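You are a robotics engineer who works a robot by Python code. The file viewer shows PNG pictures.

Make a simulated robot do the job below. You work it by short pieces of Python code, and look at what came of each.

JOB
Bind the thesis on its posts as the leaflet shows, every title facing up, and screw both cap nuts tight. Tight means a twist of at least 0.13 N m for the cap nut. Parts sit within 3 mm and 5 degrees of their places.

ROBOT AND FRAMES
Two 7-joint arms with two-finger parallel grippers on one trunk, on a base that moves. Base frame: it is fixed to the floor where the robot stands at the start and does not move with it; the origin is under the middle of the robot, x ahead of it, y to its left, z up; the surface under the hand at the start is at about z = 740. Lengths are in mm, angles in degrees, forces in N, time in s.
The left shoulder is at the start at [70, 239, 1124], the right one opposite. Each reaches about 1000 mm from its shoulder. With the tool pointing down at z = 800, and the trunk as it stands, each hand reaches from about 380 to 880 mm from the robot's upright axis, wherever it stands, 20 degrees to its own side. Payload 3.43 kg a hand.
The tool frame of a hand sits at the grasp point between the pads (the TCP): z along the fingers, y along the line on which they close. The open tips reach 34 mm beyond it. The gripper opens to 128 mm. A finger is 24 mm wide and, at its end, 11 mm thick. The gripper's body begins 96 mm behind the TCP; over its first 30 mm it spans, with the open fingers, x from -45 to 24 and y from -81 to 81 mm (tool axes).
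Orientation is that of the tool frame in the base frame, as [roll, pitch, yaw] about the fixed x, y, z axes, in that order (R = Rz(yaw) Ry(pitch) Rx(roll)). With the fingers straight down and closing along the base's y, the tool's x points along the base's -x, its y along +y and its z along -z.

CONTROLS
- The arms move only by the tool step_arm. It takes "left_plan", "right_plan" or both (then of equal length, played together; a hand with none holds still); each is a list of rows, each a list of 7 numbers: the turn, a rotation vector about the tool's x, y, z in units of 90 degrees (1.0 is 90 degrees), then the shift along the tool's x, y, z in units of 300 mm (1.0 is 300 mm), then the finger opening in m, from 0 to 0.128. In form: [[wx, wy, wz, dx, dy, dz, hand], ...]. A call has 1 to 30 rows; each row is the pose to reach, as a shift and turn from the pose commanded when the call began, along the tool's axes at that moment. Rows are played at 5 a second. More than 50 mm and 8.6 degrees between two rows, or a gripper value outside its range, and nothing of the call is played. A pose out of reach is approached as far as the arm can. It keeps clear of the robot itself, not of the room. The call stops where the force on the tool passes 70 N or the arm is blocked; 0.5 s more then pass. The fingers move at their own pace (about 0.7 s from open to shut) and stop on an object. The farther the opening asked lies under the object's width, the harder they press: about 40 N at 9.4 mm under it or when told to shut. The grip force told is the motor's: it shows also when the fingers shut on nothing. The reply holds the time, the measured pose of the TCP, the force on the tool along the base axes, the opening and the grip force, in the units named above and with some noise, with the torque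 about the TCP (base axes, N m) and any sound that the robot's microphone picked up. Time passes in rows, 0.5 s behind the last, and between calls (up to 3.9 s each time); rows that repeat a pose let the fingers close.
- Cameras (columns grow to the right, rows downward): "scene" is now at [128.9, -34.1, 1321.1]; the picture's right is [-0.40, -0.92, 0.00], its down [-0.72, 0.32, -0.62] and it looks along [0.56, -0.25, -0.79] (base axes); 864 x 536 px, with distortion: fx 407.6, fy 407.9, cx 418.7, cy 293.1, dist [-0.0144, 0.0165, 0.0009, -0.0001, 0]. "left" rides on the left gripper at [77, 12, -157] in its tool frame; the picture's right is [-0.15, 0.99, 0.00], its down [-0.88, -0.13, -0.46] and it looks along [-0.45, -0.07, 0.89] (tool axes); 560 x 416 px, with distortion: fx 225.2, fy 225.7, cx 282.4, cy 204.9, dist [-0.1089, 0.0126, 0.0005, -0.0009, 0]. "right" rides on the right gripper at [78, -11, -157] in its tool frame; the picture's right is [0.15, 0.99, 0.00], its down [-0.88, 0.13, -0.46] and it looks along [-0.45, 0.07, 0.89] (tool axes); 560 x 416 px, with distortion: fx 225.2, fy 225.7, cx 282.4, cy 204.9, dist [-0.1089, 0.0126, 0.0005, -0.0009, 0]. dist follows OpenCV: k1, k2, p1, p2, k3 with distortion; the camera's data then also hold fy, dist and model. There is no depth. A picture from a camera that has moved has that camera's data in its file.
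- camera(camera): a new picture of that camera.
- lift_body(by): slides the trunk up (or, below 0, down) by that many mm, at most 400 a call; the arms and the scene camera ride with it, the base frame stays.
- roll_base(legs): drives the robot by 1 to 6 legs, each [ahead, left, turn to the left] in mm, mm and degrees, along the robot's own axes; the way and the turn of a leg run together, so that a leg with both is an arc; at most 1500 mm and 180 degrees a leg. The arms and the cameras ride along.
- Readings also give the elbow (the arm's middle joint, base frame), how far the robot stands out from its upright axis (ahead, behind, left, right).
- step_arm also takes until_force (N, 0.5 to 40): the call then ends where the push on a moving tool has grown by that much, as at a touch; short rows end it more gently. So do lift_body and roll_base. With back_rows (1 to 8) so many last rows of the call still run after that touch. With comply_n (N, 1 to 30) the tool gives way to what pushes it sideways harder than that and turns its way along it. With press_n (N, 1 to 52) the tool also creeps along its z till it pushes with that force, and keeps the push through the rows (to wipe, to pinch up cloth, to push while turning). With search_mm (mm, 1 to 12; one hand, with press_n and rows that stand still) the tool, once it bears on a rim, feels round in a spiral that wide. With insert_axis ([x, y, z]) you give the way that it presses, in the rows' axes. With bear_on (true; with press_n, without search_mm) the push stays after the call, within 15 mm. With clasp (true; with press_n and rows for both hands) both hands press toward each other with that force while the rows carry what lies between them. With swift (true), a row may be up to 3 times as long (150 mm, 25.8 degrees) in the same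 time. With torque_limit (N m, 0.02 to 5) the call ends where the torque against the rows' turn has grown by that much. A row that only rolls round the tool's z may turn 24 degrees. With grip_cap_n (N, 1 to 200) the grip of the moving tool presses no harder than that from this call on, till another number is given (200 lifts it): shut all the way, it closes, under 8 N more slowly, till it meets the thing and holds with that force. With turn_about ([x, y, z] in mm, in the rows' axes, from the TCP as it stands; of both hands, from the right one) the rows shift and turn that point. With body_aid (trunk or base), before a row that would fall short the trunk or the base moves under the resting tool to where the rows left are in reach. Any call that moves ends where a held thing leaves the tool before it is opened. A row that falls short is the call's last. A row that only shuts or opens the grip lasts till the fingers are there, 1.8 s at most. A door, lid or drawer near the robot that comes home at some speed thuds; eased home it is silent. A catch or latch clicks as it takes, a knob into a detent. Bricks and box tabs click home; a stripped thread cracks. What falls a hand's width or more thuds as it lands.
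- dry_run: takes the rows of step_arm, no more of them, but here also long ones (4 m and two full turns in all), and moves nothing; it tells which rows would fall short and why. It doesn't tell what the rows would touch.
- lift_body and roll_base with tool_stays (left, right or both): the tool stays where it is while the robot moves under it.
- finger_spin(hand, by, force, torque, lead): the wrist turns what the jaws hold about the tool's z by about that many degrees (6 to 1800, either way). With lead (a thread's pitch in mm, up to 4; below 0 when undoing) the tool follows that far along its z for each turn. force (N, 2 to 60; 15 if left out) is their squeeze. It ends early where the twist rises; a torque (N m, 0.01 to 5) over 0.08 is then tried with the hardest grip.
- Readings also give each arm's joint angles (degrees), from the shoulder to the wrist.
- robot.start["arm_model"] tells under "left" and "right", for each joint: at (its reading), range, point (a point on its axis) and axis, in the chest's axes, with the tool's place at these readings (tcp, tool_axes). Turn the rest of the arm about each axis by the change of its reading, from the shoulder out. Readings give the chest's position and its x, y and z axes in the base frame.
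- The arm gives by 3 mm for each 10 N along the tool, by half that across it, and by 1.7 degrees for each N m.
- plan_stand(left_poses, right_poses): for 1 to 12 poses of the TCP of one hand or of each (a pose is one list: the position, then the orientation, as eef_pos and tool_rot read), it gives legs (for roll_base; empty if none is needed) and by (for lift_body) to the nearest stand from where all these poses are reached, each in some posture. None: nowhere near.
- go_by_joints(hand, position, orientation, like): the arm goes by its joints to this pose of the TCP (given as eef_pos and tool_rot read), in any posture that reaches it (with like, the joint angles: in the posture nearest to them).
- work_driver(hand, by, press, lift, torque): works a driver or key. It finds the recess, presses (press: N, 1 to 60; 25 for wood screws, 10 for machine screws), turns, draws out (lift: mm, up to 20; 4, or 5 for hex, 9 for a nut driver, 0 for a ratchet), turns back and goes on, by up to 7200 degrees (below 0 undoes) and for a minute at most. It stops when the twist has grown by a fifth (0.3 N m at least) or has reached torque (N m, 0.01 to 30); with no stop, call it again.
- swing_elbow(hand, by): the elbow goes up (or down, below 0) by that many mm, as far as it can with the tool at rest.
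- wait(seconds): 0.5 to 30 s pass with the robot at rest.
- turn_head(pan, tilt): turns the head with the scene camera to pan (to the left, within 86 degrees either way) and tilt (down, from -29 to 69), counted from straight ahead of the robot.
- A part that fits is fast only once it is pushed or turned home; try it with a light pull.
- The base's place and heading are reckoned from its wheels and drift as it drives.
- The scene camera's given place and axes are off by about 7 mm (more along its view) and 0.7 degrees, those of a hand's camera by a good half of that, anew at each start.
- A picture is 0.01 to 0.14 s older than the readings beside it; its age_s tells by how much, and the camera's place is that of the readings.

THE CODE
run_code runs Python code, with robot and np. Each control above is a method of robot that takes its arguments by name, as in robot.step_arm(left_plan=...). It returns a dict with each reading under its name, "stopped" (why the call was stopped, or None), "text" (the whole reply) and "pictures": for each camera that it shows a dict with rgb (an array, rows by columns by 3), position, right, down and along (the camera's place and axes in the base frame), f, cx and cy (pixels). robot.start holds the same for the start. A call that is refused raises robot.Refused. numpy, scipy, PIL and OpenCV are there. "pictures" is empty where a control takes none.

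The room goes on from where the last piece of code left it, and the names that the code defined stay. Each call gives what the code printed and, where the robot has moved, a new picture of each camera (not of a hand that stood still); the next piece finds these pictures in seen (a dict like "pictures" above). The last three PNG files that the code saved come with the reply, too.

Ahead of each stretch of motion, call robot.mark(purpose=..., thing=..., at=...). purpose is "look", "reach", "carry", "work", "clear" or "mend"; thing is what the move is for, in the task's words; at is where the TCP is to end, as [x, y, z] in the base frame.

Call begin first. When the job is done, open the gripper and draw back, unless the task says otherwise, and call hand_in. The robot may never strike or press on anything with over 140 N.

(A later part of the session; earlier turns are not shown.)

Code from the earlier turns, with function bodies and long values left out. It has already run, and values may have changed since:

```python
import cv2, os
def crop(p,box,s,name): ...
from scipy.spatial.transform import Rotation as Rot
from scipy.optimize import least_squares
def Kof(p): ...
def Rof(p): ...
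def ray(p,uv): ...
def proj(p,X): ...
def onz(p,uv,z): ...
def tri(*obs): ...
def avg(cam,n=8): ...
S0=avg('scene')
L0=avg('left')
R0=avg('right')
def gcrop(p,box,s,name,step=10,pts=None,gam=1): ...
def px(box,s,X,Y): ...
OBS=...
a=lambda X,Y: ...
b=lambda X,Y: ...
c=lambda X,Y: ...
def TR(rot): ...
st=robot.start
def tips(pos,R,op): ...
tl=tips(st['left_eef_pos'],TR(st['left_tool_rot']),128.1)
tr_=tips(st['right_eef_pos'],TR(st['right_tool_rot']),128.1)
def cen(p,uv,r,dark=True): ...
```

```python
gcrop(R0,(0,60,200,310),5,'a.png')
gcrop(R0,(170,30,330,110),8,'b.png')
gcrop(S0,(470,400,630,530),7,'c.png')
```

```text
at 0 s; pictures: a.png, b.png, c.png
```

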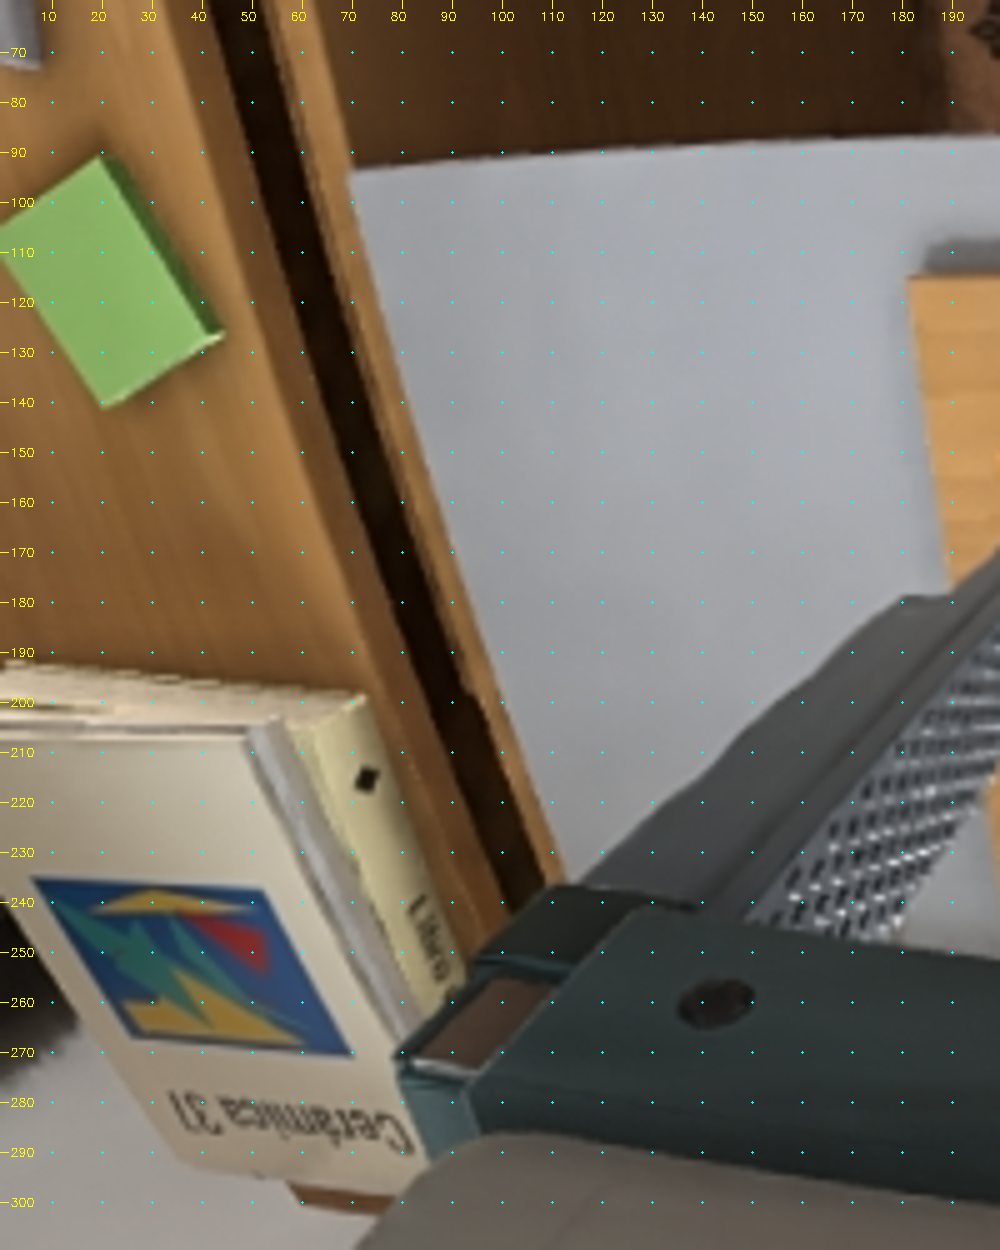

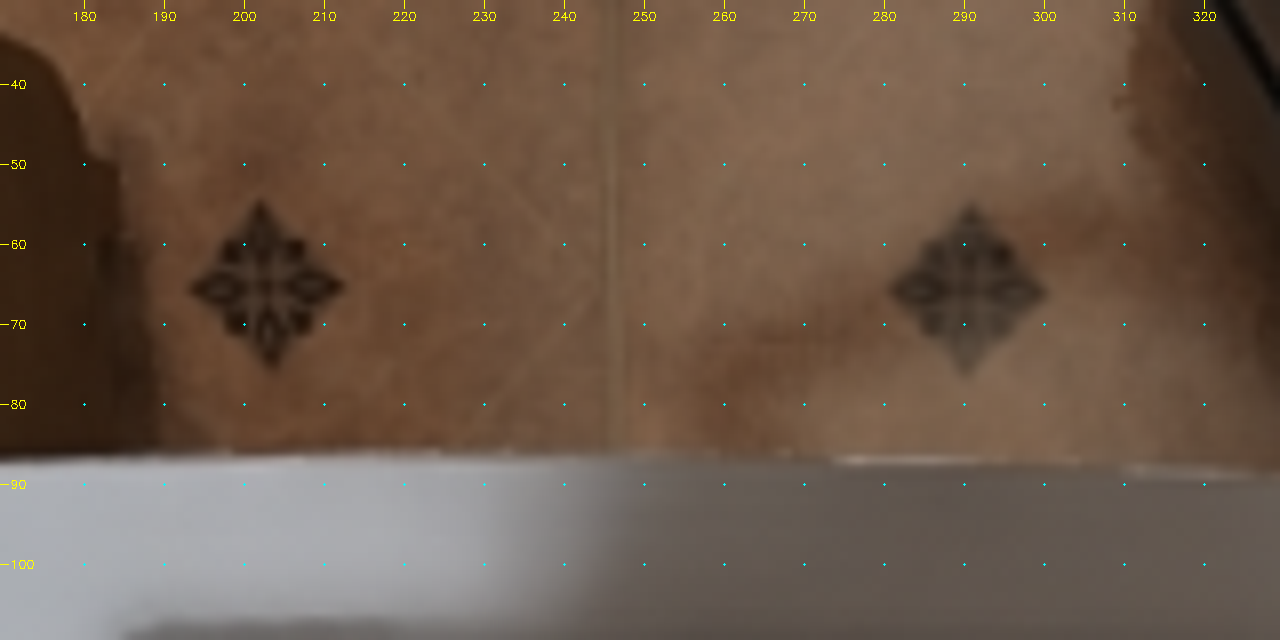

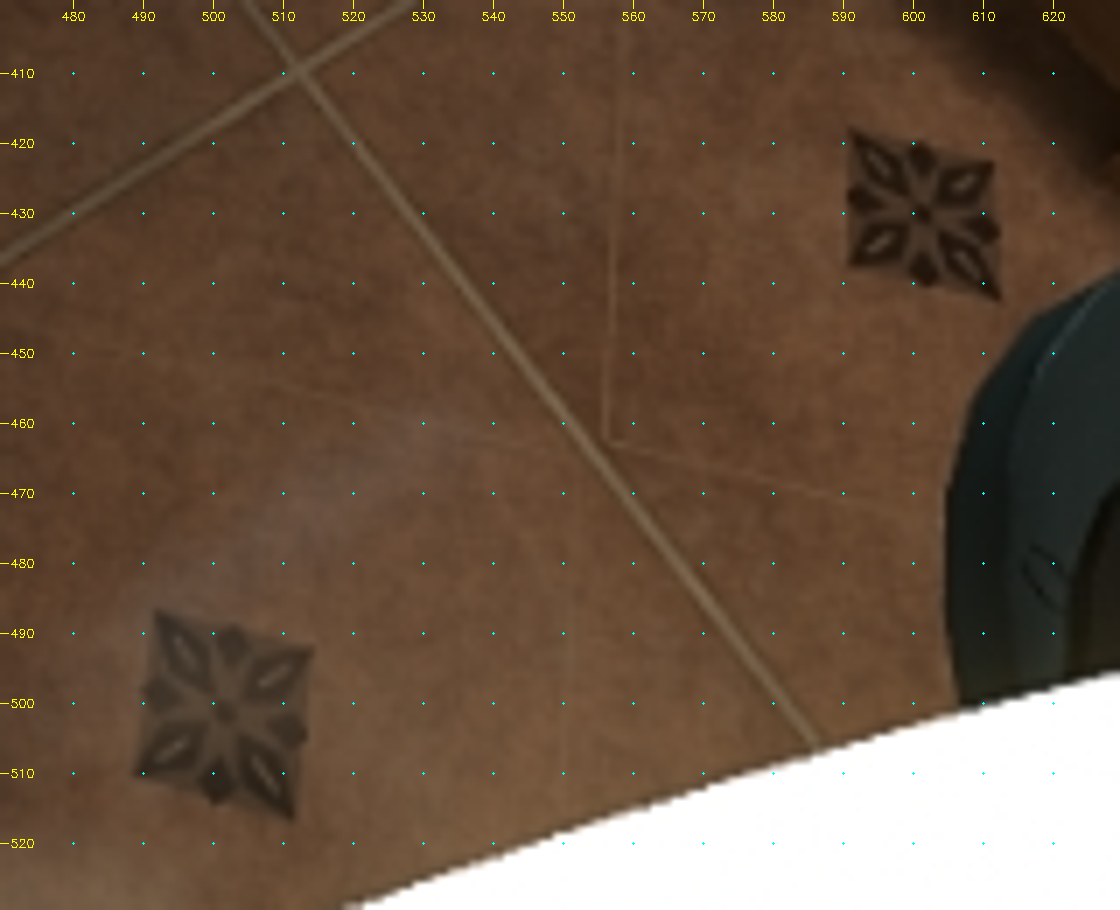

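```python
a=lambda X,Y:(S0,px((100,190),5,X,Y)); b=lambda X,Y:(L0,px((200,160),6,X,Y))
OBS.update({'lf1':[a(975,184),b(312,502)],'lf2':[a(1013,270),b(303,403)],'lf3':[a(1139,261),b(177,398)],'lf4':[a(1069,95),b(187,586)],
'lf5':[a(412,347),b(940,397)],'lf6':[a(156,714),b(1238,68)],'lf7':[a(560,529),b(826,196)],'lf8':[a(920,369),b(430,316)],'lf9':[a(577,132),b(718,615)],'lf10':[a(790,236),b(520,467)]})
a=lambda X,Y:(S0,px((560,70),5,X,Y)); c=lambda X,Y:(R0,px((0,60),5,X,Y))
OBS.update({'dia':[a(345,442),c(367,779)],'bk1':[a(378,304),c(262,890)],'bk2':[a(584,212),c(30,876)],'bk3':[a(412,128),c(132,1038)],
'g1':[a(727,694),c(208,338)],'g2':[a(928,774),c(100,156)],'g3':[a(780,606),c(104,409)],'tcorner':[a(712,871),c(349,172)],
'fl1':[(S0,(601.5,430)),(R0,(202.8,65.3))],'fl2':[(S0,(501.6,501.2)),(R0,(290.5,65.8))]})
FING=[ # cam, hand, sx, sy, outer, uv
(R0,'right',1,-1,0,(217.3,163.7)),(R0,'right',-1,-1,0,(217.0,187.5)),(R0,'right',1,1,0,(357.8,183.8)),(R0,'right',-1,1,0,(351,206.5)),
(L0,'left',1,-1,0,(209.8,185.6)),(L0,'left',-1,-1,0,(216.7,208.8)),(L0,'left',1,1,0,(353.6,164)),(L0,'left',-1,1,0,(354,188)),
(R0,'left',1,1,0,(554.5,278.3)),(R0,'left',-1,1,0,(545.2,289.3)),(R0,'left',1,-1,0,(496.3,274.6)),(R0,'left',-1,-1,1,(483.8,285.5)),(R0,'left',1,-1,1,(491.5,274.7)),
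(S0,'left',1,1,0,px((130,180),7,314,558)),(S0,'left',1,1,1,px((130,180),7,252,572)),(S0,'left',1,-1,0,px((130,180),7,1066,341)),(S0,'left',1,-1,1,px((130,180),7,1115,325)),
(S0,'right',1,1,0,px((470,140),8,228,592)),(S0,'right',1,1,1,px((470,140),8,172,603)),(S0,'right',-1,1,1,px((470,140),8,105,525)),(S0,'right',1,-1,0,px((470,140),8,902,383)),(S0,'right',-1,-1,0,px((470,140),8,814,303))]
def corr(p,d):
    q=dict(p); R=Rof(p); q['position']=np.array(p['position'])+R@d[:3]; R2=R@Rot.from_rotvec(np.radians(d[3:6])).as_matrix()
    q['right'],q['down'],q['along']=R2.T; return q
names=[k for k,v in OBS.items() if len(v)>1]
X0=np.array([tri(*OBS[k])[0] for k in names])
cid=lambda p:0 if p is S0 else 1 if p is L0 else 2
def res(x,verbose=False):
    C=[corr(p,x[6*i:6*i+6]) for i,p in enumerate((S0,L0,R0))]
    f=x[18:22]; X=dict(zip(names,x[22:].reshape(-1,3))); r=[]
    r+=list(x[:6]/[4,4,7,.45,.45,.45])+list(x[6:12]/[2.3,2.3,4,.3,.3,.3])+list(x[12:18]/[2.3,2.3,4,.3,.3,.3])
    r+=list((f-[12,64.05,33.5,8])/[.5,.4,1,2])
    for k in names:
        for p,uv in OBS[k]:
            e=proj(C[cid(p)],X[k])[0]-uv; r+=list(e/.4)
            if verbose and np.abs(e).max()>.6: print(k,cid(p),e)
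    for p,h,sx,sy,o,uv in FING:
        Q=np.array(st[h+'_eef_pos'])+TR(st[h+'_tool_rot'])@np.array([sx*f[0],sy*(f[1]+o*f[3]),f[2]])
        e=proj(C[cid(p)],Q)[0]-uv; r+=list(e/(.7+.5*o))
        if verbose: print(cid(p),h,sx,sy,o,e)
    r+=[X['fl1'][2]/4,X['fl2'][2]/4]
    zz=np.array([X[k][2] for k in ['in_farleft','in_farright','in_nearright','in_nearleft']]); r+=list((zz-zz.mean())/.3)
    zz=np.array([X[k][2] for k in ['or_TL','or_TR','pk_TL','gr_TL','gr_TR','ye_TL']]); r+=list((zz-zz.mean())/.3)
    r+=[(X['board_nl'][2]-X['board_nr'][2])/.3]
    return np.array(r)
sol=least_squares(res,np.r_[np.zeros(18),12,64,34,8,X0.ravel()],loss='soft_l1')
res(sol.x,True); print(sol.x[:18].reshape(3,6),sol.x[18:22],sol.cost)
XX=dict(zip(names,sol.x[22:].reshape(-1,3)))
for k in names: print(k,XX[k])
CAL={'scene':sol.x[:6],'left':sol.x[6:12],'right':sol.x[12:18]}
```

```text
postfar_base 1 [ 0.11 -0.84]
or_BL 0 [-0.63  0.1 ]
gr_TL 0 [ 0.7  -0.17]
2 right 1 -1 0 [ 0.03 -0.23]
2 right -1 -1 0 [-0.2  -0.01]
2 right 1 1 0 [-0.04 -0.12]
2 right -1 1 0 [-0.2  -0.65]
1 left 1 -1 0 [-0.18 -0.3 ]
1 left -1 -1 0 [ 0.13 -0.89]
1 left 1 1 0 [0.07 0.04]
1 left -1 1 0 [0.17 0.68]
2 left 1 1 0 [-0.21  0.23]
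2 left -1 1 0 [-0.14 -0.13]
2 left 1 -1 0 [0.16 0.27]
2 left -1 -1 1 [-0.92  0.99]
2 left 1 -1 1 [ 0.12 -0.15]
0 left 1 1 0 [ 0.16 -0.06]
0 left 1 1 1 [0.67 0.35]
0 left 1 -1 0 [-0.6   0.05]
0 left 1 -1 1 [-0.3   0.22]
0 right 1 1 0 [-0.    0.04]
0 right 1 1 1 [0.46 0.75]
0 right -1 1 1 [-0.41 -0.64]
0 right 1 -1 0 [-0.41 -0.58]
0 right -1 -1 0 [-0.23 -0.35]
[[ 9.75  2.55  4.77 -0.21 -0.2   0.59]
 [ 3.46 -1.59  3.91 -0.04 -0.36  0.3 ]
 [-2.4   0.73 -0.21  0.1  -0.38 -0.04]] [11.72 64.74 33.06  9.46] 31.071976457522595
in_farleft [568.5   53.98 744.07]
in_farright [606.44 -85.01 743.98]
in_nearright [ 409.72 -137.51  744.02]
in_nearleft [372.3    1.2  743.98]
postfar_base [526.89  33.85 743.46]
postfar_top [525.71  33.9  784.06]
postnear_base [419.56   5.11 743.57]
postnear_top [420.     5.38 784.71]
pin1 [ 436.29 -196.65  749.56]
board_nl [ 394.26 -172.17  746.11]
nut1 [ 521.9  -180.05  760.14]
or_TL [ 430.17 -252.54  899.26]
or_TR [ 455.66 -462.09  899.2 ]
or_BL [ 430.01 -252.62  748.67]
or_BR [ 455.31 -462.95  744.52]
pk_TL [ 485.03 -245.75  899.33]
pk_BL [ 484.97 -246.65  748.43]
gr_TL [ 539.7  -239.27  899.22]
gr_TR [ 564.71 -448.86  899.24]
gr_BL [ 538.81 -238.77  750.19]
bl_TL [ 597.12 -230.82  900.94]
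bl_TR [ 621.48 -444.19  901.28]
ye_TL [ 648.79 -225.13  899.16]
ye_BL [ 647.71 -226.89  748.69]
board_nr [ 439.61 -548.31  746.13]
lf1 [730.83 -56.83 799.5 ]
lf2 [712.15 -59.46 770.47]
lf3 [ 712.74 -105.75  755.47]
lf4 [747.66 -99.73 813.14]
lf5 [710.07 134.39 817.67]
lf6 [648.34 248.05 752.57]
lf7 [672.97 116.81 752.27]
lf8 [697.47 -15.51 750.16]
lf9 [745.82  61.75 856.29]
lf10 [722.14  10.22 807.51]
dia [ 683.13 -819.4   759.43]
bk1 [ 734.81 -869.67  788.62]
bk2 [ 739.87 -993.84  803.37]
bk3 [  864.94 -1012.69   784.07]
g1 [ 485.83 -849.59  751.6 ]
g2 [ 417.64 -883.71  750.72]
g3 [ 521.62 -921.8   747.34]
tcorner [ 419.59 -779.76  737.81]
fl1 [ 307.05 -759.37   -0.3 ]
fl2 [ 258.97 -356.38   -0.68]
at 0 s; pictures: none, as the robot has not moved
```

```python
AM=st['arm_model']
def Rz(a): return Rot.from_euler('z',a,degrees=True).as_matrix()
def rv(v): return Rot.from_rotvec(np.radians(v)).as_matrix()
def eul(R): return Rot.from_matrix(R).as_euler('xyz',degrees=True)
def fk(h,q,cp=np.array(st['chest position']),cR=np.array(st['chest axes']).T):
    m=AM[h]; R=np.eye(3); t=np.zeros(3); pts=[]; ax=[]
    for i in range(7):
        p=np.array(m['point'][i]); a=np.array(m['axis'][i]); a=a/np.linalg.norm(a)
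        pts.append(cp+cR@(R@p+t)); ax.append(cR@R@a)
        Ri=cv2.Rodrigues(a*np.radians(q[i]-m['at'][i]))[0]
        t=R@(p-Ri@p)+t; R=R@Ri
    return cp+cR@(R@np.array(m['tcp'])+t), cR@R@np.array(m['tool_axes']).T, np.array(pts), np.array(ax)
def ik(h,p,R,q0,it=80,**kw):
    rng=np.array(AM[h]['range']); q=np.clip(np.array(q0,float),rng[:,0],rng[:,1])
    for i in range(it):
        pp,RR,pts,ax=fk(h,q,**kw)
        e=np.r_[(p-pp)/300,Rot.from_matrix(R@RR.T).as_rotvec()]
        if np.linalg.norm(e)<5e-4: break
        J=np.vstack([np.cross(ax,pp-pts).T/300,ax.T]); w=np.ones(7)
        for k in range(3):
            Jw=J*w; dq=np.degrees(w*(Jw.T@np.linalg.solve(Jw@Jw.T+1e-3*np.eye(6),e)))
            bad=((q<=rng[:,0]+1e-6)&(dq<0))|((q>=rng[:,1]-1e-6)&(dq>0))
            if not bad.any(): break
            w[bad]=0
        dq*=min(1,15/max(np.abs(dq).max(),1e-9)); q=np.clip(q+dq,rng[:,0],rng[:,1])
    return q,np.linalg.norm(e)*300
print(fk('right',st['right_joint angles'])[:2])
def Rg(al):
    c,s=np.cos(np.radians(al)),np.sin(np.radians(al))
    return np.array([[s,-c,0],[0,0,-1],[c,s,0]]).T  # tool axes in sheet axes (u,v,n)
RACKA=6.9
uR=Rz(RACKA)@[0,1,0]; nR=Rz(RACKA)@[-1,0,0]; Rrack=np.array([uR,[0,0,-1],nR]).T
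backC=np.mean([XX[k] for k in ['in_farleft','in_farright','in_nearright','in_nearleft']],0); Rback=Rz(15.0)
cent={k:XX[k+'_TL']-uR*105.3-nR*3+[0,0,-75.3] for k in ['or','pk','gr','bl','ye']}
print(backC,cent)
for al in (10,20,28):
    g=np.array([-106,-20,0])
    poses=[list(cent[k]+Rrack@g)+list(eul(Rrack@Rg(al))) for k in ('or','ye')]+[list(backC+Rback@g+[0,0,18])+list(eul(Rback@Rg(al)))]
    print(al,np.array(poses)); 
    print(robot.plan_stand(right_poses=[[float(x) for x in p] for p in poses])['text'])
    print(robot.plan_stand(right_poses=[[float(x) for x in p] for p in poses[2:]])['text'])
```

```text
(array([ 452.3 , -355.92, 1007.9 ]), array([[-1.,  0.,  0.],
       [ 0.,  1., -0.],
       [-0., -0., -1.]]))
[489.24 -41.83 744.01] {'or': array([ 445.8 , -356.72,  823.96]), 'pk': array([ 500.66, -349.93,  824.03]), 'gr': array([ 555.33, -343.44,  823.92]), 'bl': array([ 612.75, -335.  ,  825.64]), 'ye': array([ 664.42, -329.31,  823.86])}
10 [[ 458.54 -461.95  843.96 -180.    -80.     96.9 ]
 [ 677.16 -434.54  843.86 -180.    -80.     96.9 ]
 [ 392.03  -88.59  762.01  -90.      0.    -65.  ]]
legs: [[150.0, -150.0, 0.0]]
by: 0.0
legs: []
by: 0.0
20 [[ 458.54 -461.95  843.96 -180.    -70.     96.9 ]
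 [ 677.16 -434.54  843.86 -180.    -70.     96.9 ]
 [ 392.03  -88.59  762.01  -90.      0.    -55.  ]]
legs: [[150.0, -150.0, 0.0]]
by: 0.0
legs: []
by: 0.0
28 [[ 458.54 -461.95  843.96 -180.    -62.     96.9 ]
 [ 677.16 -434.54  843.86 -180.    -62.     96.9 ]
 [ 392.03  -88.59  762.01  -90.      0.    -47.  ]]
legs: [[150.0, -150.0, 0.0]]
by: 0.0
legs: []
by: 0.0
at 0 s; pictures: scene
```

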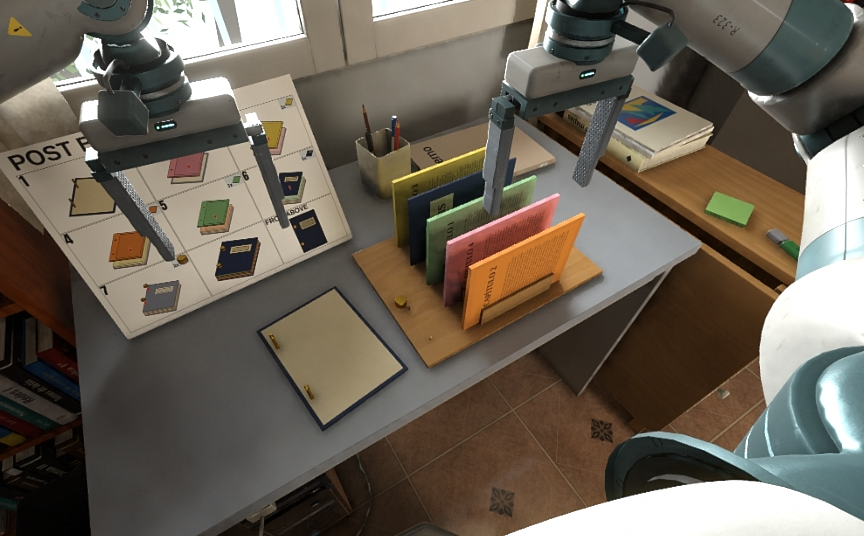

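```python
import time
def chest_at(x,y,hd,lift=0): return dict(cp=np.array([x+2,y-3,1124.4+lift]),cR=Rz(hd))
def marg(h,q):
    r=np.array(AM[h]['range']); return np.minimum(q-r[:,0],r[:,1]-q)
def ikbest(h,p,R,q0,**kw):
    q,e=ik(h,p,R,q0,**kw)
    if e>1: return q,-e
    best=(q,marg(h,q).min())
    for sg in (1,-1):
        qq=q.copy(); prev=None
        for i in range(14):
            pp,RR,pts,ax=fk(h,qq,**kw); J=np.vstack([np.cross(ax,pp-pts).T/300,ax.T]); n=np.linalg.svd(J)[2][-1]
            n=n*sg if prev is None else n*np.sign(n@prev); prev=n
            qq,e=ik(h,p,R,qq+8*n,it=6,**kw)
            if e>1: break
            m=marg(h,qq).min()
            if m>best[1]: best=(qq.copy(),m)
            else: break
    return best
q0=np.array(st['right_joint angles'])
t=time.time()
for al in (22,):
  g=np.array([-106,-20,0])
  for S in [(0,0,0),(0,-150,0),(0,-250,0),(0,-300,0),(75,-150,0),(75,-225,0),(50,-250,0),(75,-300,0),(150,-150,0),(0,-200,20),(0,-250,20),(0,-150,25)]:
    print(S)
    for nm,p,R in [(k,cent[k]+Rrack@g,Rrack@Rg(al)) for k in ('or','ye')]+[('yeup',cent['ye']+Rrack@g+[0,0,165],Rrack@Rg(al)),('place',backC+Rback@g+[0,0,18],Rback@Rg(al))]:
        q,m=ikbest('right',p,R,q0,**chest_at(*S)); print('   ',nm,q.round(),round(m,1),fk('right',q,**chest_at(*S))[2][3].round())
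print(time.time()-t)
```

```text
(0, 0, 0)
    or [  83.   77. -113.   79.  -17.   84. -120.] 30.9 [ 191. -651. 1098.]
    ye [  71.   34.  -47.    5.  -67.  115. -118.] -14.5 [ 426. -458. 1030.]
    yeup [  95.   44. -121.   29.   -1.  109. -109.] 5.7 [ 396. -518. 1138.]
    place [  84.   29. -114.  144. -164.   80. -172.] -254.4 [ 455. -420. 1076.]
(0, -150, 0)
    or [ 29.  70. -42. 101. -40.  71. -91.] 43.2 [ 169. -786.  991.]
    ye [  81.   44. -110.   53.   -9.   80. -112.] 35.1 [ 393. -665. 1065.]
    yeup [  97.   49. -109.   63.  -10.   81.  -98.] 34.1 [ 372. -693. 1152.]
    place [  93.  -23. -147.  134. -164.  115. -115.] -147.4 [ 456. -207. 1117.]
(0, -250, 0)
    or [ 16.  48. -16. 110. -64.  79. -67.] 33.8 [ 181. -805.  854.]
    ye [  75.   42.  -95.   64.  -21.   68. -101.] 46.9 [ 398. -751. 1038.]
    yeup [  93.   45. -101.   73.  -16.   69.  -90.] 46.2 [ 391. -774. 1138.]
    place [  89.  -23. -147.  128. -164.  115. -117.] -170.2 [ 454. -307. 1093.]
(0, -300, 0)
    or [ 16.  39. -13. 114. -73.  82. -59.] 30.5 [ 195. -803.  810.]
    ye [ 75.  39. -94.  68. -22.  63. -98.] 52.2 [ 409. -784. 1032.]
    yeup [ 89.  43. -94.  76. -22.  64. -84.] 50.8 [ 404. -808. 1122.]
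    place [  88.  -23. -147.  125. -164.  115. -118.] -198.1 [ 454. -357. 1083.]
(75, -150, 0)
    or [ 13.  79. -36. 112. -36.  64. -98.] 31.9 [ 190. -809. 1037.]
    ye [  75.   56.  -98.   75.  -20.   70. -106.] 44.5 [ 398. -729. 1056.]
    yeup [  95.   60. -103.   83.  -17.   73.  -92.] 42.1 [ 382. -747. 1142.]
    place [  90.  -23. -147.  138. -164.  115. -116.] -172.9 [ 530. -207. 1101.]
(75, -225, 0)
    or [ 32.  76. -57. 120. -40.  52. -91.] 24.2 [ 226. -876. 1027.]
    ye [ 71.  53. -90.  82. -26.  62. -98.] 52.8 [ 411. -788. 1034.]
    yeup [ 91.  57. -96.  90. -22.  64. -85.] 51.0 [ 404. -807. 1126.]
    place [  87.  -23. -147.  133. -164.  115. -118.] -187.1 [ 528. -282. 1080.]
(50, -250, 0)
    or [  6.  40.  -1. 118. -70.  88. -61.] 25.8 [ 185. -767.  803.]
    ye [ 71.  48. -90.  78. -26.  62. -97.] 52.7 [ 410. -790. 1028.]
    yeup [ 90.  52. -95.  86. -22.  64. -84.] 51.4 [ 406. -810. 1125.]
    place [  87.  -23. -147.  130. -164.  115. -118.] -187.0 [ 503. -307. 1081.]
(75, -300, 0)
    or [  5.  27.   4. 125. -78.  96. -52.] 18.5 [ 207. -739.  750.]
    ye [ 63.  48. -78.  87. -38.  57. -86.] 57.1 [ 426. -835.  993.]
    yeup [ 69.  49. -62.  94. -45.  65. -63.] 49.8 [ 433. -843. 1030.]
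    place [  81.  -23. -123.  126. -164.  115. -146.] -170.5 [ 518. -348. 1047.]
(150, -150, 0)
    or [  89.   92. -124.  122.  -28.   55. -111.] 22.5 [ 232. -820. 1107.]
    ye [  70.   66.  -93.   91.  -24.   64. -103.] 51.0 [ 411. -768. 1055.]
    yeup [ 92.  70. -98.  99. -22.  68. -87.] 45.3 [ 393. -783. 1129.]
    place [  86.  -23. -147.  141. -164.  115. -118.] -208.7 [ 603. -207. 1075.]
(0, -200, 20)
    or [  39.   99.  -81.  114.   -8.   51. -126.] 30.0 [ 272. -813. 1159.]
    ye [  69.   75.  -94.   77.  -15.   67. -109.] 47.6 [ 408. -739. 1072.]
    yeup [  97.   80. -103.   85.  -19.   72.  -89.] 43.5 [ 385. -760. 1131.]
    place [  91.  -16. -147.  132. -164.  115. -114.] -136.8 [ 481. -137. 1108.]
(0, -250, 20)
    or [  82.   97. -118.  119.  -19.   45. -112.] 24.9 [ 269. -865. 1114.]
    ye [  68.   73.  -91.   82.  -17.   61. -105.] 53.9 [ 420. -779. 1065.]
    yeup [ 91.  78. -96.  89. -22.  65. -85.] 49.6 [ 401. -799. 1125.]
    place [  91.  -23. -147.  126. -161.  115. -112.] -112.9 [ 447. -149. 1108.]
(0, -150, 25)
    or [  49.  107.  -97.  108.   -4.   60. -134.] 35.6 [ 272. -752. 1185.]
    ye [  71.   83. -101.   74.  -10.   74. -116.] 41.3 [ 409. -691. 1093.]
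    yeup [ -1.  90.  -4.  82. -21.  79. -91.] 35.6 [ 373. -715. 1124.]
    place [  94.   -5. -147.  144. -164.  115. -113.] -175.9 [ 523. -108. 1129.]
0.534733772277832
at 0 s; pictures: none, as the robot has not moved
```

```python
rs=np.random.RandomState(0)
def allik(h,p,R,n=40,**kw):
    r=np.array(AM[h]['range']); out=[]
    for i in range(n):
        q,m=ikbest(h,p,R,rs.uniform(r[:,0],r[:,1]),**kw)
        if m>=0 and all(np.abs(q-o[0]).max()>25 for o in out): out.append((q,m))
    return sorted(out,key=lambda o:-o[1])
al=22
for S in [(0,0,0),(0,-150,0),(0,-250,0),(-50,-250,0),(-50,-300,0),(0,-200,20),(-60,-200,20),(0,0,25),(0,-150,0,100)]:
    print(S)
    for q,m in allik('right',backC+Rback@g+[0,0,18],Rback@Rg(al),**chest_at(*S))[:5]:
        print('   ',q.round(),round(m,1),fk('right',q,**chest_at(*S))[2][[3,5]].round().tolist())
```

```text
(0, 0, 0)
    [ -29.   18.  -17.  131. -112.   14.   30.] 13.4 [[-105.0, -368.0, 753.0], [204.0, -231.0, 762.0]]
    [-18.  38. -40. 131. -69. -15.  -6.] 13.4 [[-13.0, -489.0, 784.0], [204.0, -231.0, 762.0]]
    [ -31.   14.  -13.  131.   73.  -19. -156.] 13.4 [[-116.0, -339.0, 750.0], [204.0, -231.0, 762.0]]
    [-22.  33. -33. 131. 128.   8. 155.] 13.4 [[-43.0, -461.0, 774.0], [204.0, -231.0, 762.0]]
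    [  50.   44. -129.  131.  -75.  -76.   20.] 13.4 [[307.0, -520.0, 903.0], [204.0, -231.0, 762.0]]
(0, -150, 0)
    [ -29.   -3.  -26.  125. -133.   20.   30.] 19.1 [[-111.0, -352.0, 736.0], [204.0, -231.0, 762.0]]
    [-12.  18. -51. 125. 131.  21. 139.] 19.1 [[3.0, -498.0, 714.0], [204.0, -231.0, 762.0]]
    [ -7.  21. -57. 125. -56. -26. -31.] 19.1 [[34.0, -520.0, 717.0], [204.0, -231.0, 762.0]]
    [  49.   20. -125.  125.  -61.  -86.    9.] 19.1 [[367.0, -515.0, 843.0], [204.0, -231.0, 762.0]]
    [ -29.   -3.  -26.  125.   46.  -20. -150.] 19.1 [[-111.0, -352.0, 736.0], [204.0, -231.0, 762.0]]
(0, -250, 0)
    [ -5.   8. -61. 116. -59. -29. -36.] 28.0 [[46.0, -523.0, 697.0], [204.0, -231.0, 762.0]]
    [  46.    8. -119.  116.  -54.  -85.    5.] 28.0 [[365.0, -522.0, 817.0], [204.0, -231.0, 762.0]]
    [-20.  -4. -44. 116. -19. -13. -88.] 19.4 [[-57.0, -442.0, 717.0], [204.0, -231.0, 762.0]]
    [ -26.  -11.  -36.  116. -153.   14.   40.] 11.5 [[-93.0, -391.0, 740.0], [204.0, -231.0, 762.0]]
    [  59.   -2. -134.  116.  135.  101. -162.] 10.1 [[424.0, -454.0, 888.0], [204.0, -231.0, 762.0]]
(-50, -250, 0)
    [  2.   8. -62. 113. -54. -31. -33.] 31.3 [[52.0, -526.0, 698.0], [204.0, -231.0, 762.0]]
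    [  49.   10. -115.  113.  -52.  -79.    8.] 31.3 [[331.0, -535.0, 835.0], [204.0, -231.0, 762.0]]
    [ -2.   6. -57. 113. 130.  26. 139.] 29.1 [[24.0, -510.0, 696.0], [204.0, -231.0, 762.0]]
    [-13.  -4. -42. 113. -16. -15. -86.] 19.2 [[-54.0, -441.0, 705.0], [204.0, -231.0, 762.0]]
    [  62.    1. -132.  113.  137.   94. -158.] 14.0 [[388.0, -472.0, 909.0], [204.0, -231.0, 762.0]]
(-50, -300, 0)
    [ 28.   8. -91. 107. -57. -58.  -9.] 30.9 [[218.0, -568.0, 746.0], [204.0, -231.0, 762.0]]
    [  1.   1. -61. 107. 124.  29. 144.] 24.2 [[45.0, -522.0, 697.0], [204.0, -231.0, 762.0]]
    [-12.  -9. -46. 107. -30. -15. -75.] 14.5 [[-44.0, -455.0, 709.0], [204.0, -231.0, 762.0]]
    [  62.   -5. -130.  107.  141.   94. -158.] 14.5 [[384.0, -475.0, 910.0], [204.0, -231.0, 762.0]]
    [ -20.  -17.  -36.  107. -158.   14.   43.] 5.6 [[-91.0, -395.0, 736.0], [204.0, -231.0, 762.0]]
(0, -200, 20)
    [-28.   7. -33. 127. -63. -17. -38.] 16.8 [[-6.0, -494.0, 733.0], [204.0, -231.0, 762.0]]
    [-27.   7. -33. 127. 116.  18. 143.] 16.8 [[-2.0, -497.0, 732.0], [204.0, -231.0, 762.0]]
    [  37.   28. -114.  127.  -66.  -95.    2.] 16.8 [[418.0, -488.0, 805.0], [204.0, -231.0, 762.0]]
    [-33.  -3. -24. 127. -20.  -8. -85.] 16.8 [[-59.0, -444.0, 749.0], [204.0, -231.0, 762.0]]
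    [ -35.   -8.  -20.  127. -148.    9.   40.] 14.8 [[-83.0, -411.0, 761.0], [204.0, -231.0, 762.0]]
(-60, -200, 20)
    [-19.  10. -32. 125. 128.  21. 138.] 19.1 [[2.0, -498.0, 714.0], [204.0, -231.0, 762.0]]
    [-15.  15. -37. 125. -59. -27. -31.] 19.1 [[38.0, -521.0, 715.0], [204.0, -231.0, 762.0]]
    [  47.   30. -117.  125.  -59.  -94.   11.] 19.1 [[405.0, -487.0, 851.0], [204.0, -231.0, 762.0]]
    [-24.   0. -22. 125. -17. -13. -82.] 19.1 [[-55.0, -444.0, 721.0], [204.0, -231.0, 762.0]]
    [ -27.   -9.  -14.  125. -147.   14.   44.] 13.7 [[-94.0, -388.0, 735.0], [204.0, -231.0, 762.0]]
(0, 0, 25)
    [156. 122. 124. 134. -94. -60.  19.] 9.8 [[233.0, -543.0, 889.0], [204.0, -231.0, 762.0]]
    [ -51.   18.   -3.  134. -153.   -9.   72.] 9.8 [[-51.0, -437.0, 845.0], [204.0, -231.0, 762.0]]
    [-51.  11.   2. 134. 149.  -9. 130.] 9.8 [[-82.0, -396.0, 837.0], [204.0, -231.0, 762.0]]
    [  37.   55. -134.  134.  -87. -101.   19.] 9.8 [[436.0, -434.0, 900.0], [204.0, -231.0, 762.0]]
    [-51.   8.   4. 134. -46.  12. -36.] 9.8 [[-91.0, -379.0, 834.0], [204.0, -231.0, 762.0]]
(0, -150, 0, 100)
    [  31.   25. -110.  108.  -74.  -68.   16.] 36.2 [[268.0, -542.0, 877.0], [204.0, -231.0, 762.0]]
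    [ -17.   13.  -44.  108. -114.   -9.   22.] 36.2 [[-31.0, -468.0, 814.0], [204.0, -231.0, 762.0]]
    [ -19.   11.  -39.  108.   41.    5. -135.] 33.6 [[-48.0, -450.0, 816.0], [204.0, -231.0, 762.0]]
    [-22.   7. -35. 108. -32.   5. -65.] 30.0 [[-67.0, -425.0, 819.0], [204.0, -231.0, 762.0]]
    [-23.   6. -33. 108. 134.  -5. 128.] 29.0 [[-72.0, -418.0, 820.0], [204.0, -231.0, 762.0]]
at 0 s; pictures: none, as the robot has not moved
```

```python
robot.mark(purpose='look',thing='room on the right of the rack',at=st['right_eef_pos'])
r=robot.turn_head(pan=-68,tilt=38); print(r['text'])
```

```text
clock: 1.5
left_eef_pos: [563.0, 28.9, 988.9]
left_tool_rot: [179.9, -0.1, -180.0]
left_force: [1.0, 0.5, 1.0]
left_moment: [0.0, 0.02, 0.0]
left_opening: 128.2
left_finger_force: 0.0
left_joint angles: [89.2, 18.4, -72.6, 101.1, -87.5, 107.0, -97.0]
left_elbow: [485.0, 348.3, 1124.6]
right_eef_pos: [457.0, -356.4, 1004.1]
right_tool_rot: [180.0, -0.2, 179.9]
right_force: [0.5, 0.0, 0.2]
right_moment: [0.02, -0.03, 0.01]
right_opening: 128.1
right_finger_force: 0.1
right_joint angles: [76.7, 62.9, -51.4, 125.4, -79.0, 115.1, -117.2]
right_elbow: [285.8, -610.6, 1096.0]
trunk travel left (down, up): [-604.0, 336.0]
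robot x, y, heading: [1.7, 1.2, -0.3]
stands out: [608.0, 299.0, 414.0, 694.0]
chest position: [3.8, -2.3, 1124.4]
chest axes: [[1.0, 0.0, -0.004], [0.0, 1.0, 0.0014], [0.004, -0.0014, 1.0]]
head pan, tilt: [-68.0, 38.0]
at 2 s; pictures: scene
```

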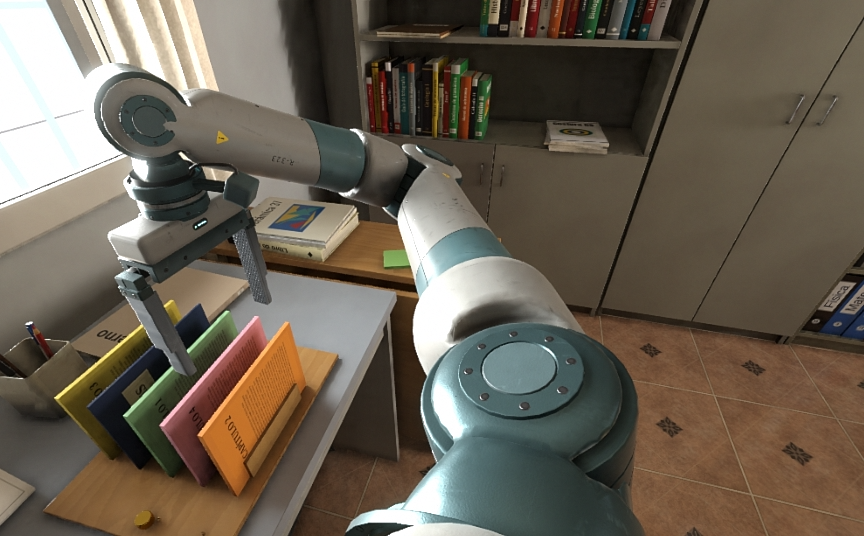

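```python
S0b=avg('scene',4)
robot.mark(purpose='reach',thing='pink chapter 4',at=[457,-506,1004])
r=robot.turn_head(pan=0,tilt=54)
r=robot.roll_base(legs=[[0,-150,0]]); print(r['text'])
```

```text
clock: 5.4
left_eef_pos: [562.3, -118.1, 989.3]
left_tool_rot: [179.9, -0.1, -179.9]
left_force: [-0.6, 0.8, -0.4]
left_moment: [0.04, 0.02, 0.0]
left_opening: 128.2
left_finger_force: 0.1
left_joint angles: [89.2, 18.4, -72.6, 101.1, -87.5, 107.0, -97.0]
left_elbow: [485.8, 200.8, 1128.7]
right_eef_pos: [459.1, -504.1, 1005.5]
right_tool_rot: [180.0, -0.2, -180.0]
right_force: [0.4, 0.9, -0.8]
right_moment: [-0.04, 0.03, -0.01]
right_opening: 128.1
right_finger_force: 0.1
right_joint angles: [76.8, 62.9, -51.4, 125.3, -79.0, 115.2, -117.1]
right_elbow: [288.4, -756.1, 1093.4]
trunk travel left (down, up): [-604.0, 336.0]
robot x, y, heading: [-2.2, -145.5, 0.2]
stands out: [608.0, 299.0, 415.0, 693.0]
chest position: [5.3, -148.7, 1124.1]
chest axes: [[1.0, 0.0012, -0.004], [-0.0012, 1.0, 0.0009], [0.004, -0.0009, 1.0]]
head pan, tilt: [-0.1, 54.0]
at 5 s; pictures: scene, right, left
```

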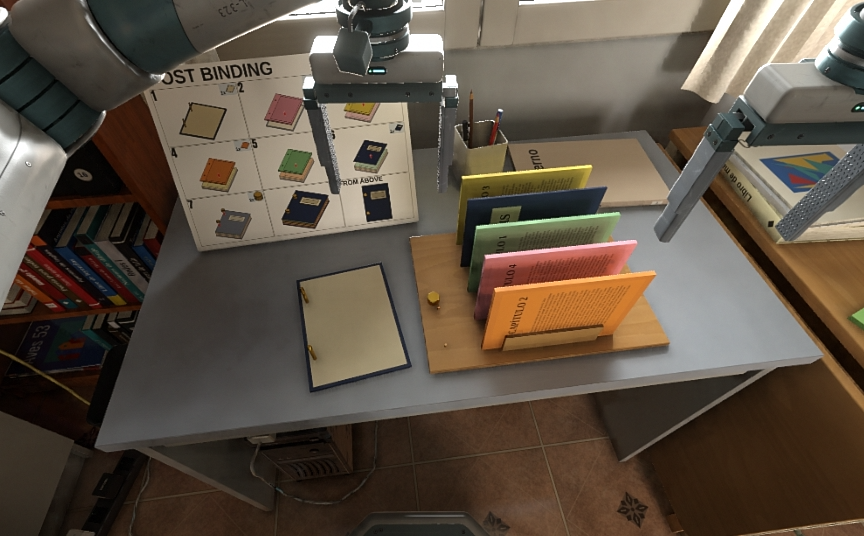

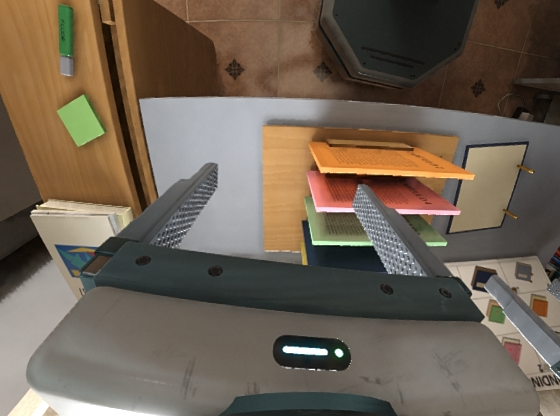

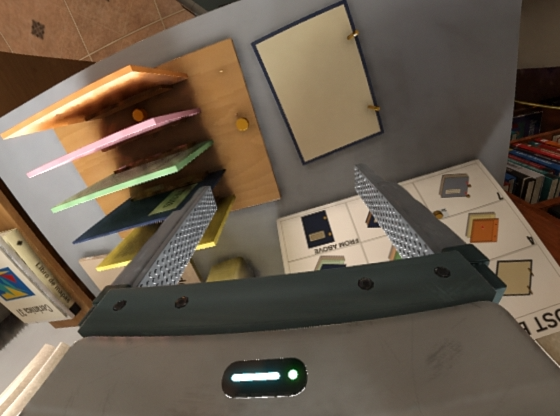

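```python
def cam(c,n=6): return corr(avg(c,n),CAL[c])
S1r,L1r,R1r=avg('scene'),avg('left'),avg('right')
S1,L1,R1=corr(S1r,CAL['scene']),corr(L1r,CAL['left']),corr(R1r,CAL['right'])
ALL=np.array(list(XX.values()))
gcrop(S1,(280,150,680,400),4,'a.png',pts=proj(S1,ALL),step=20)
gcrop(L1,(0,0,400,280),4,'b.png',pts=proj(L1,ALL),step=20)
gcrop(R1,(250,110,550,280),5,'c.png',pts=proj(R1,ALL),step=20)
```

```text
at 5 s; pictures: a.png, b.png, c.png
```

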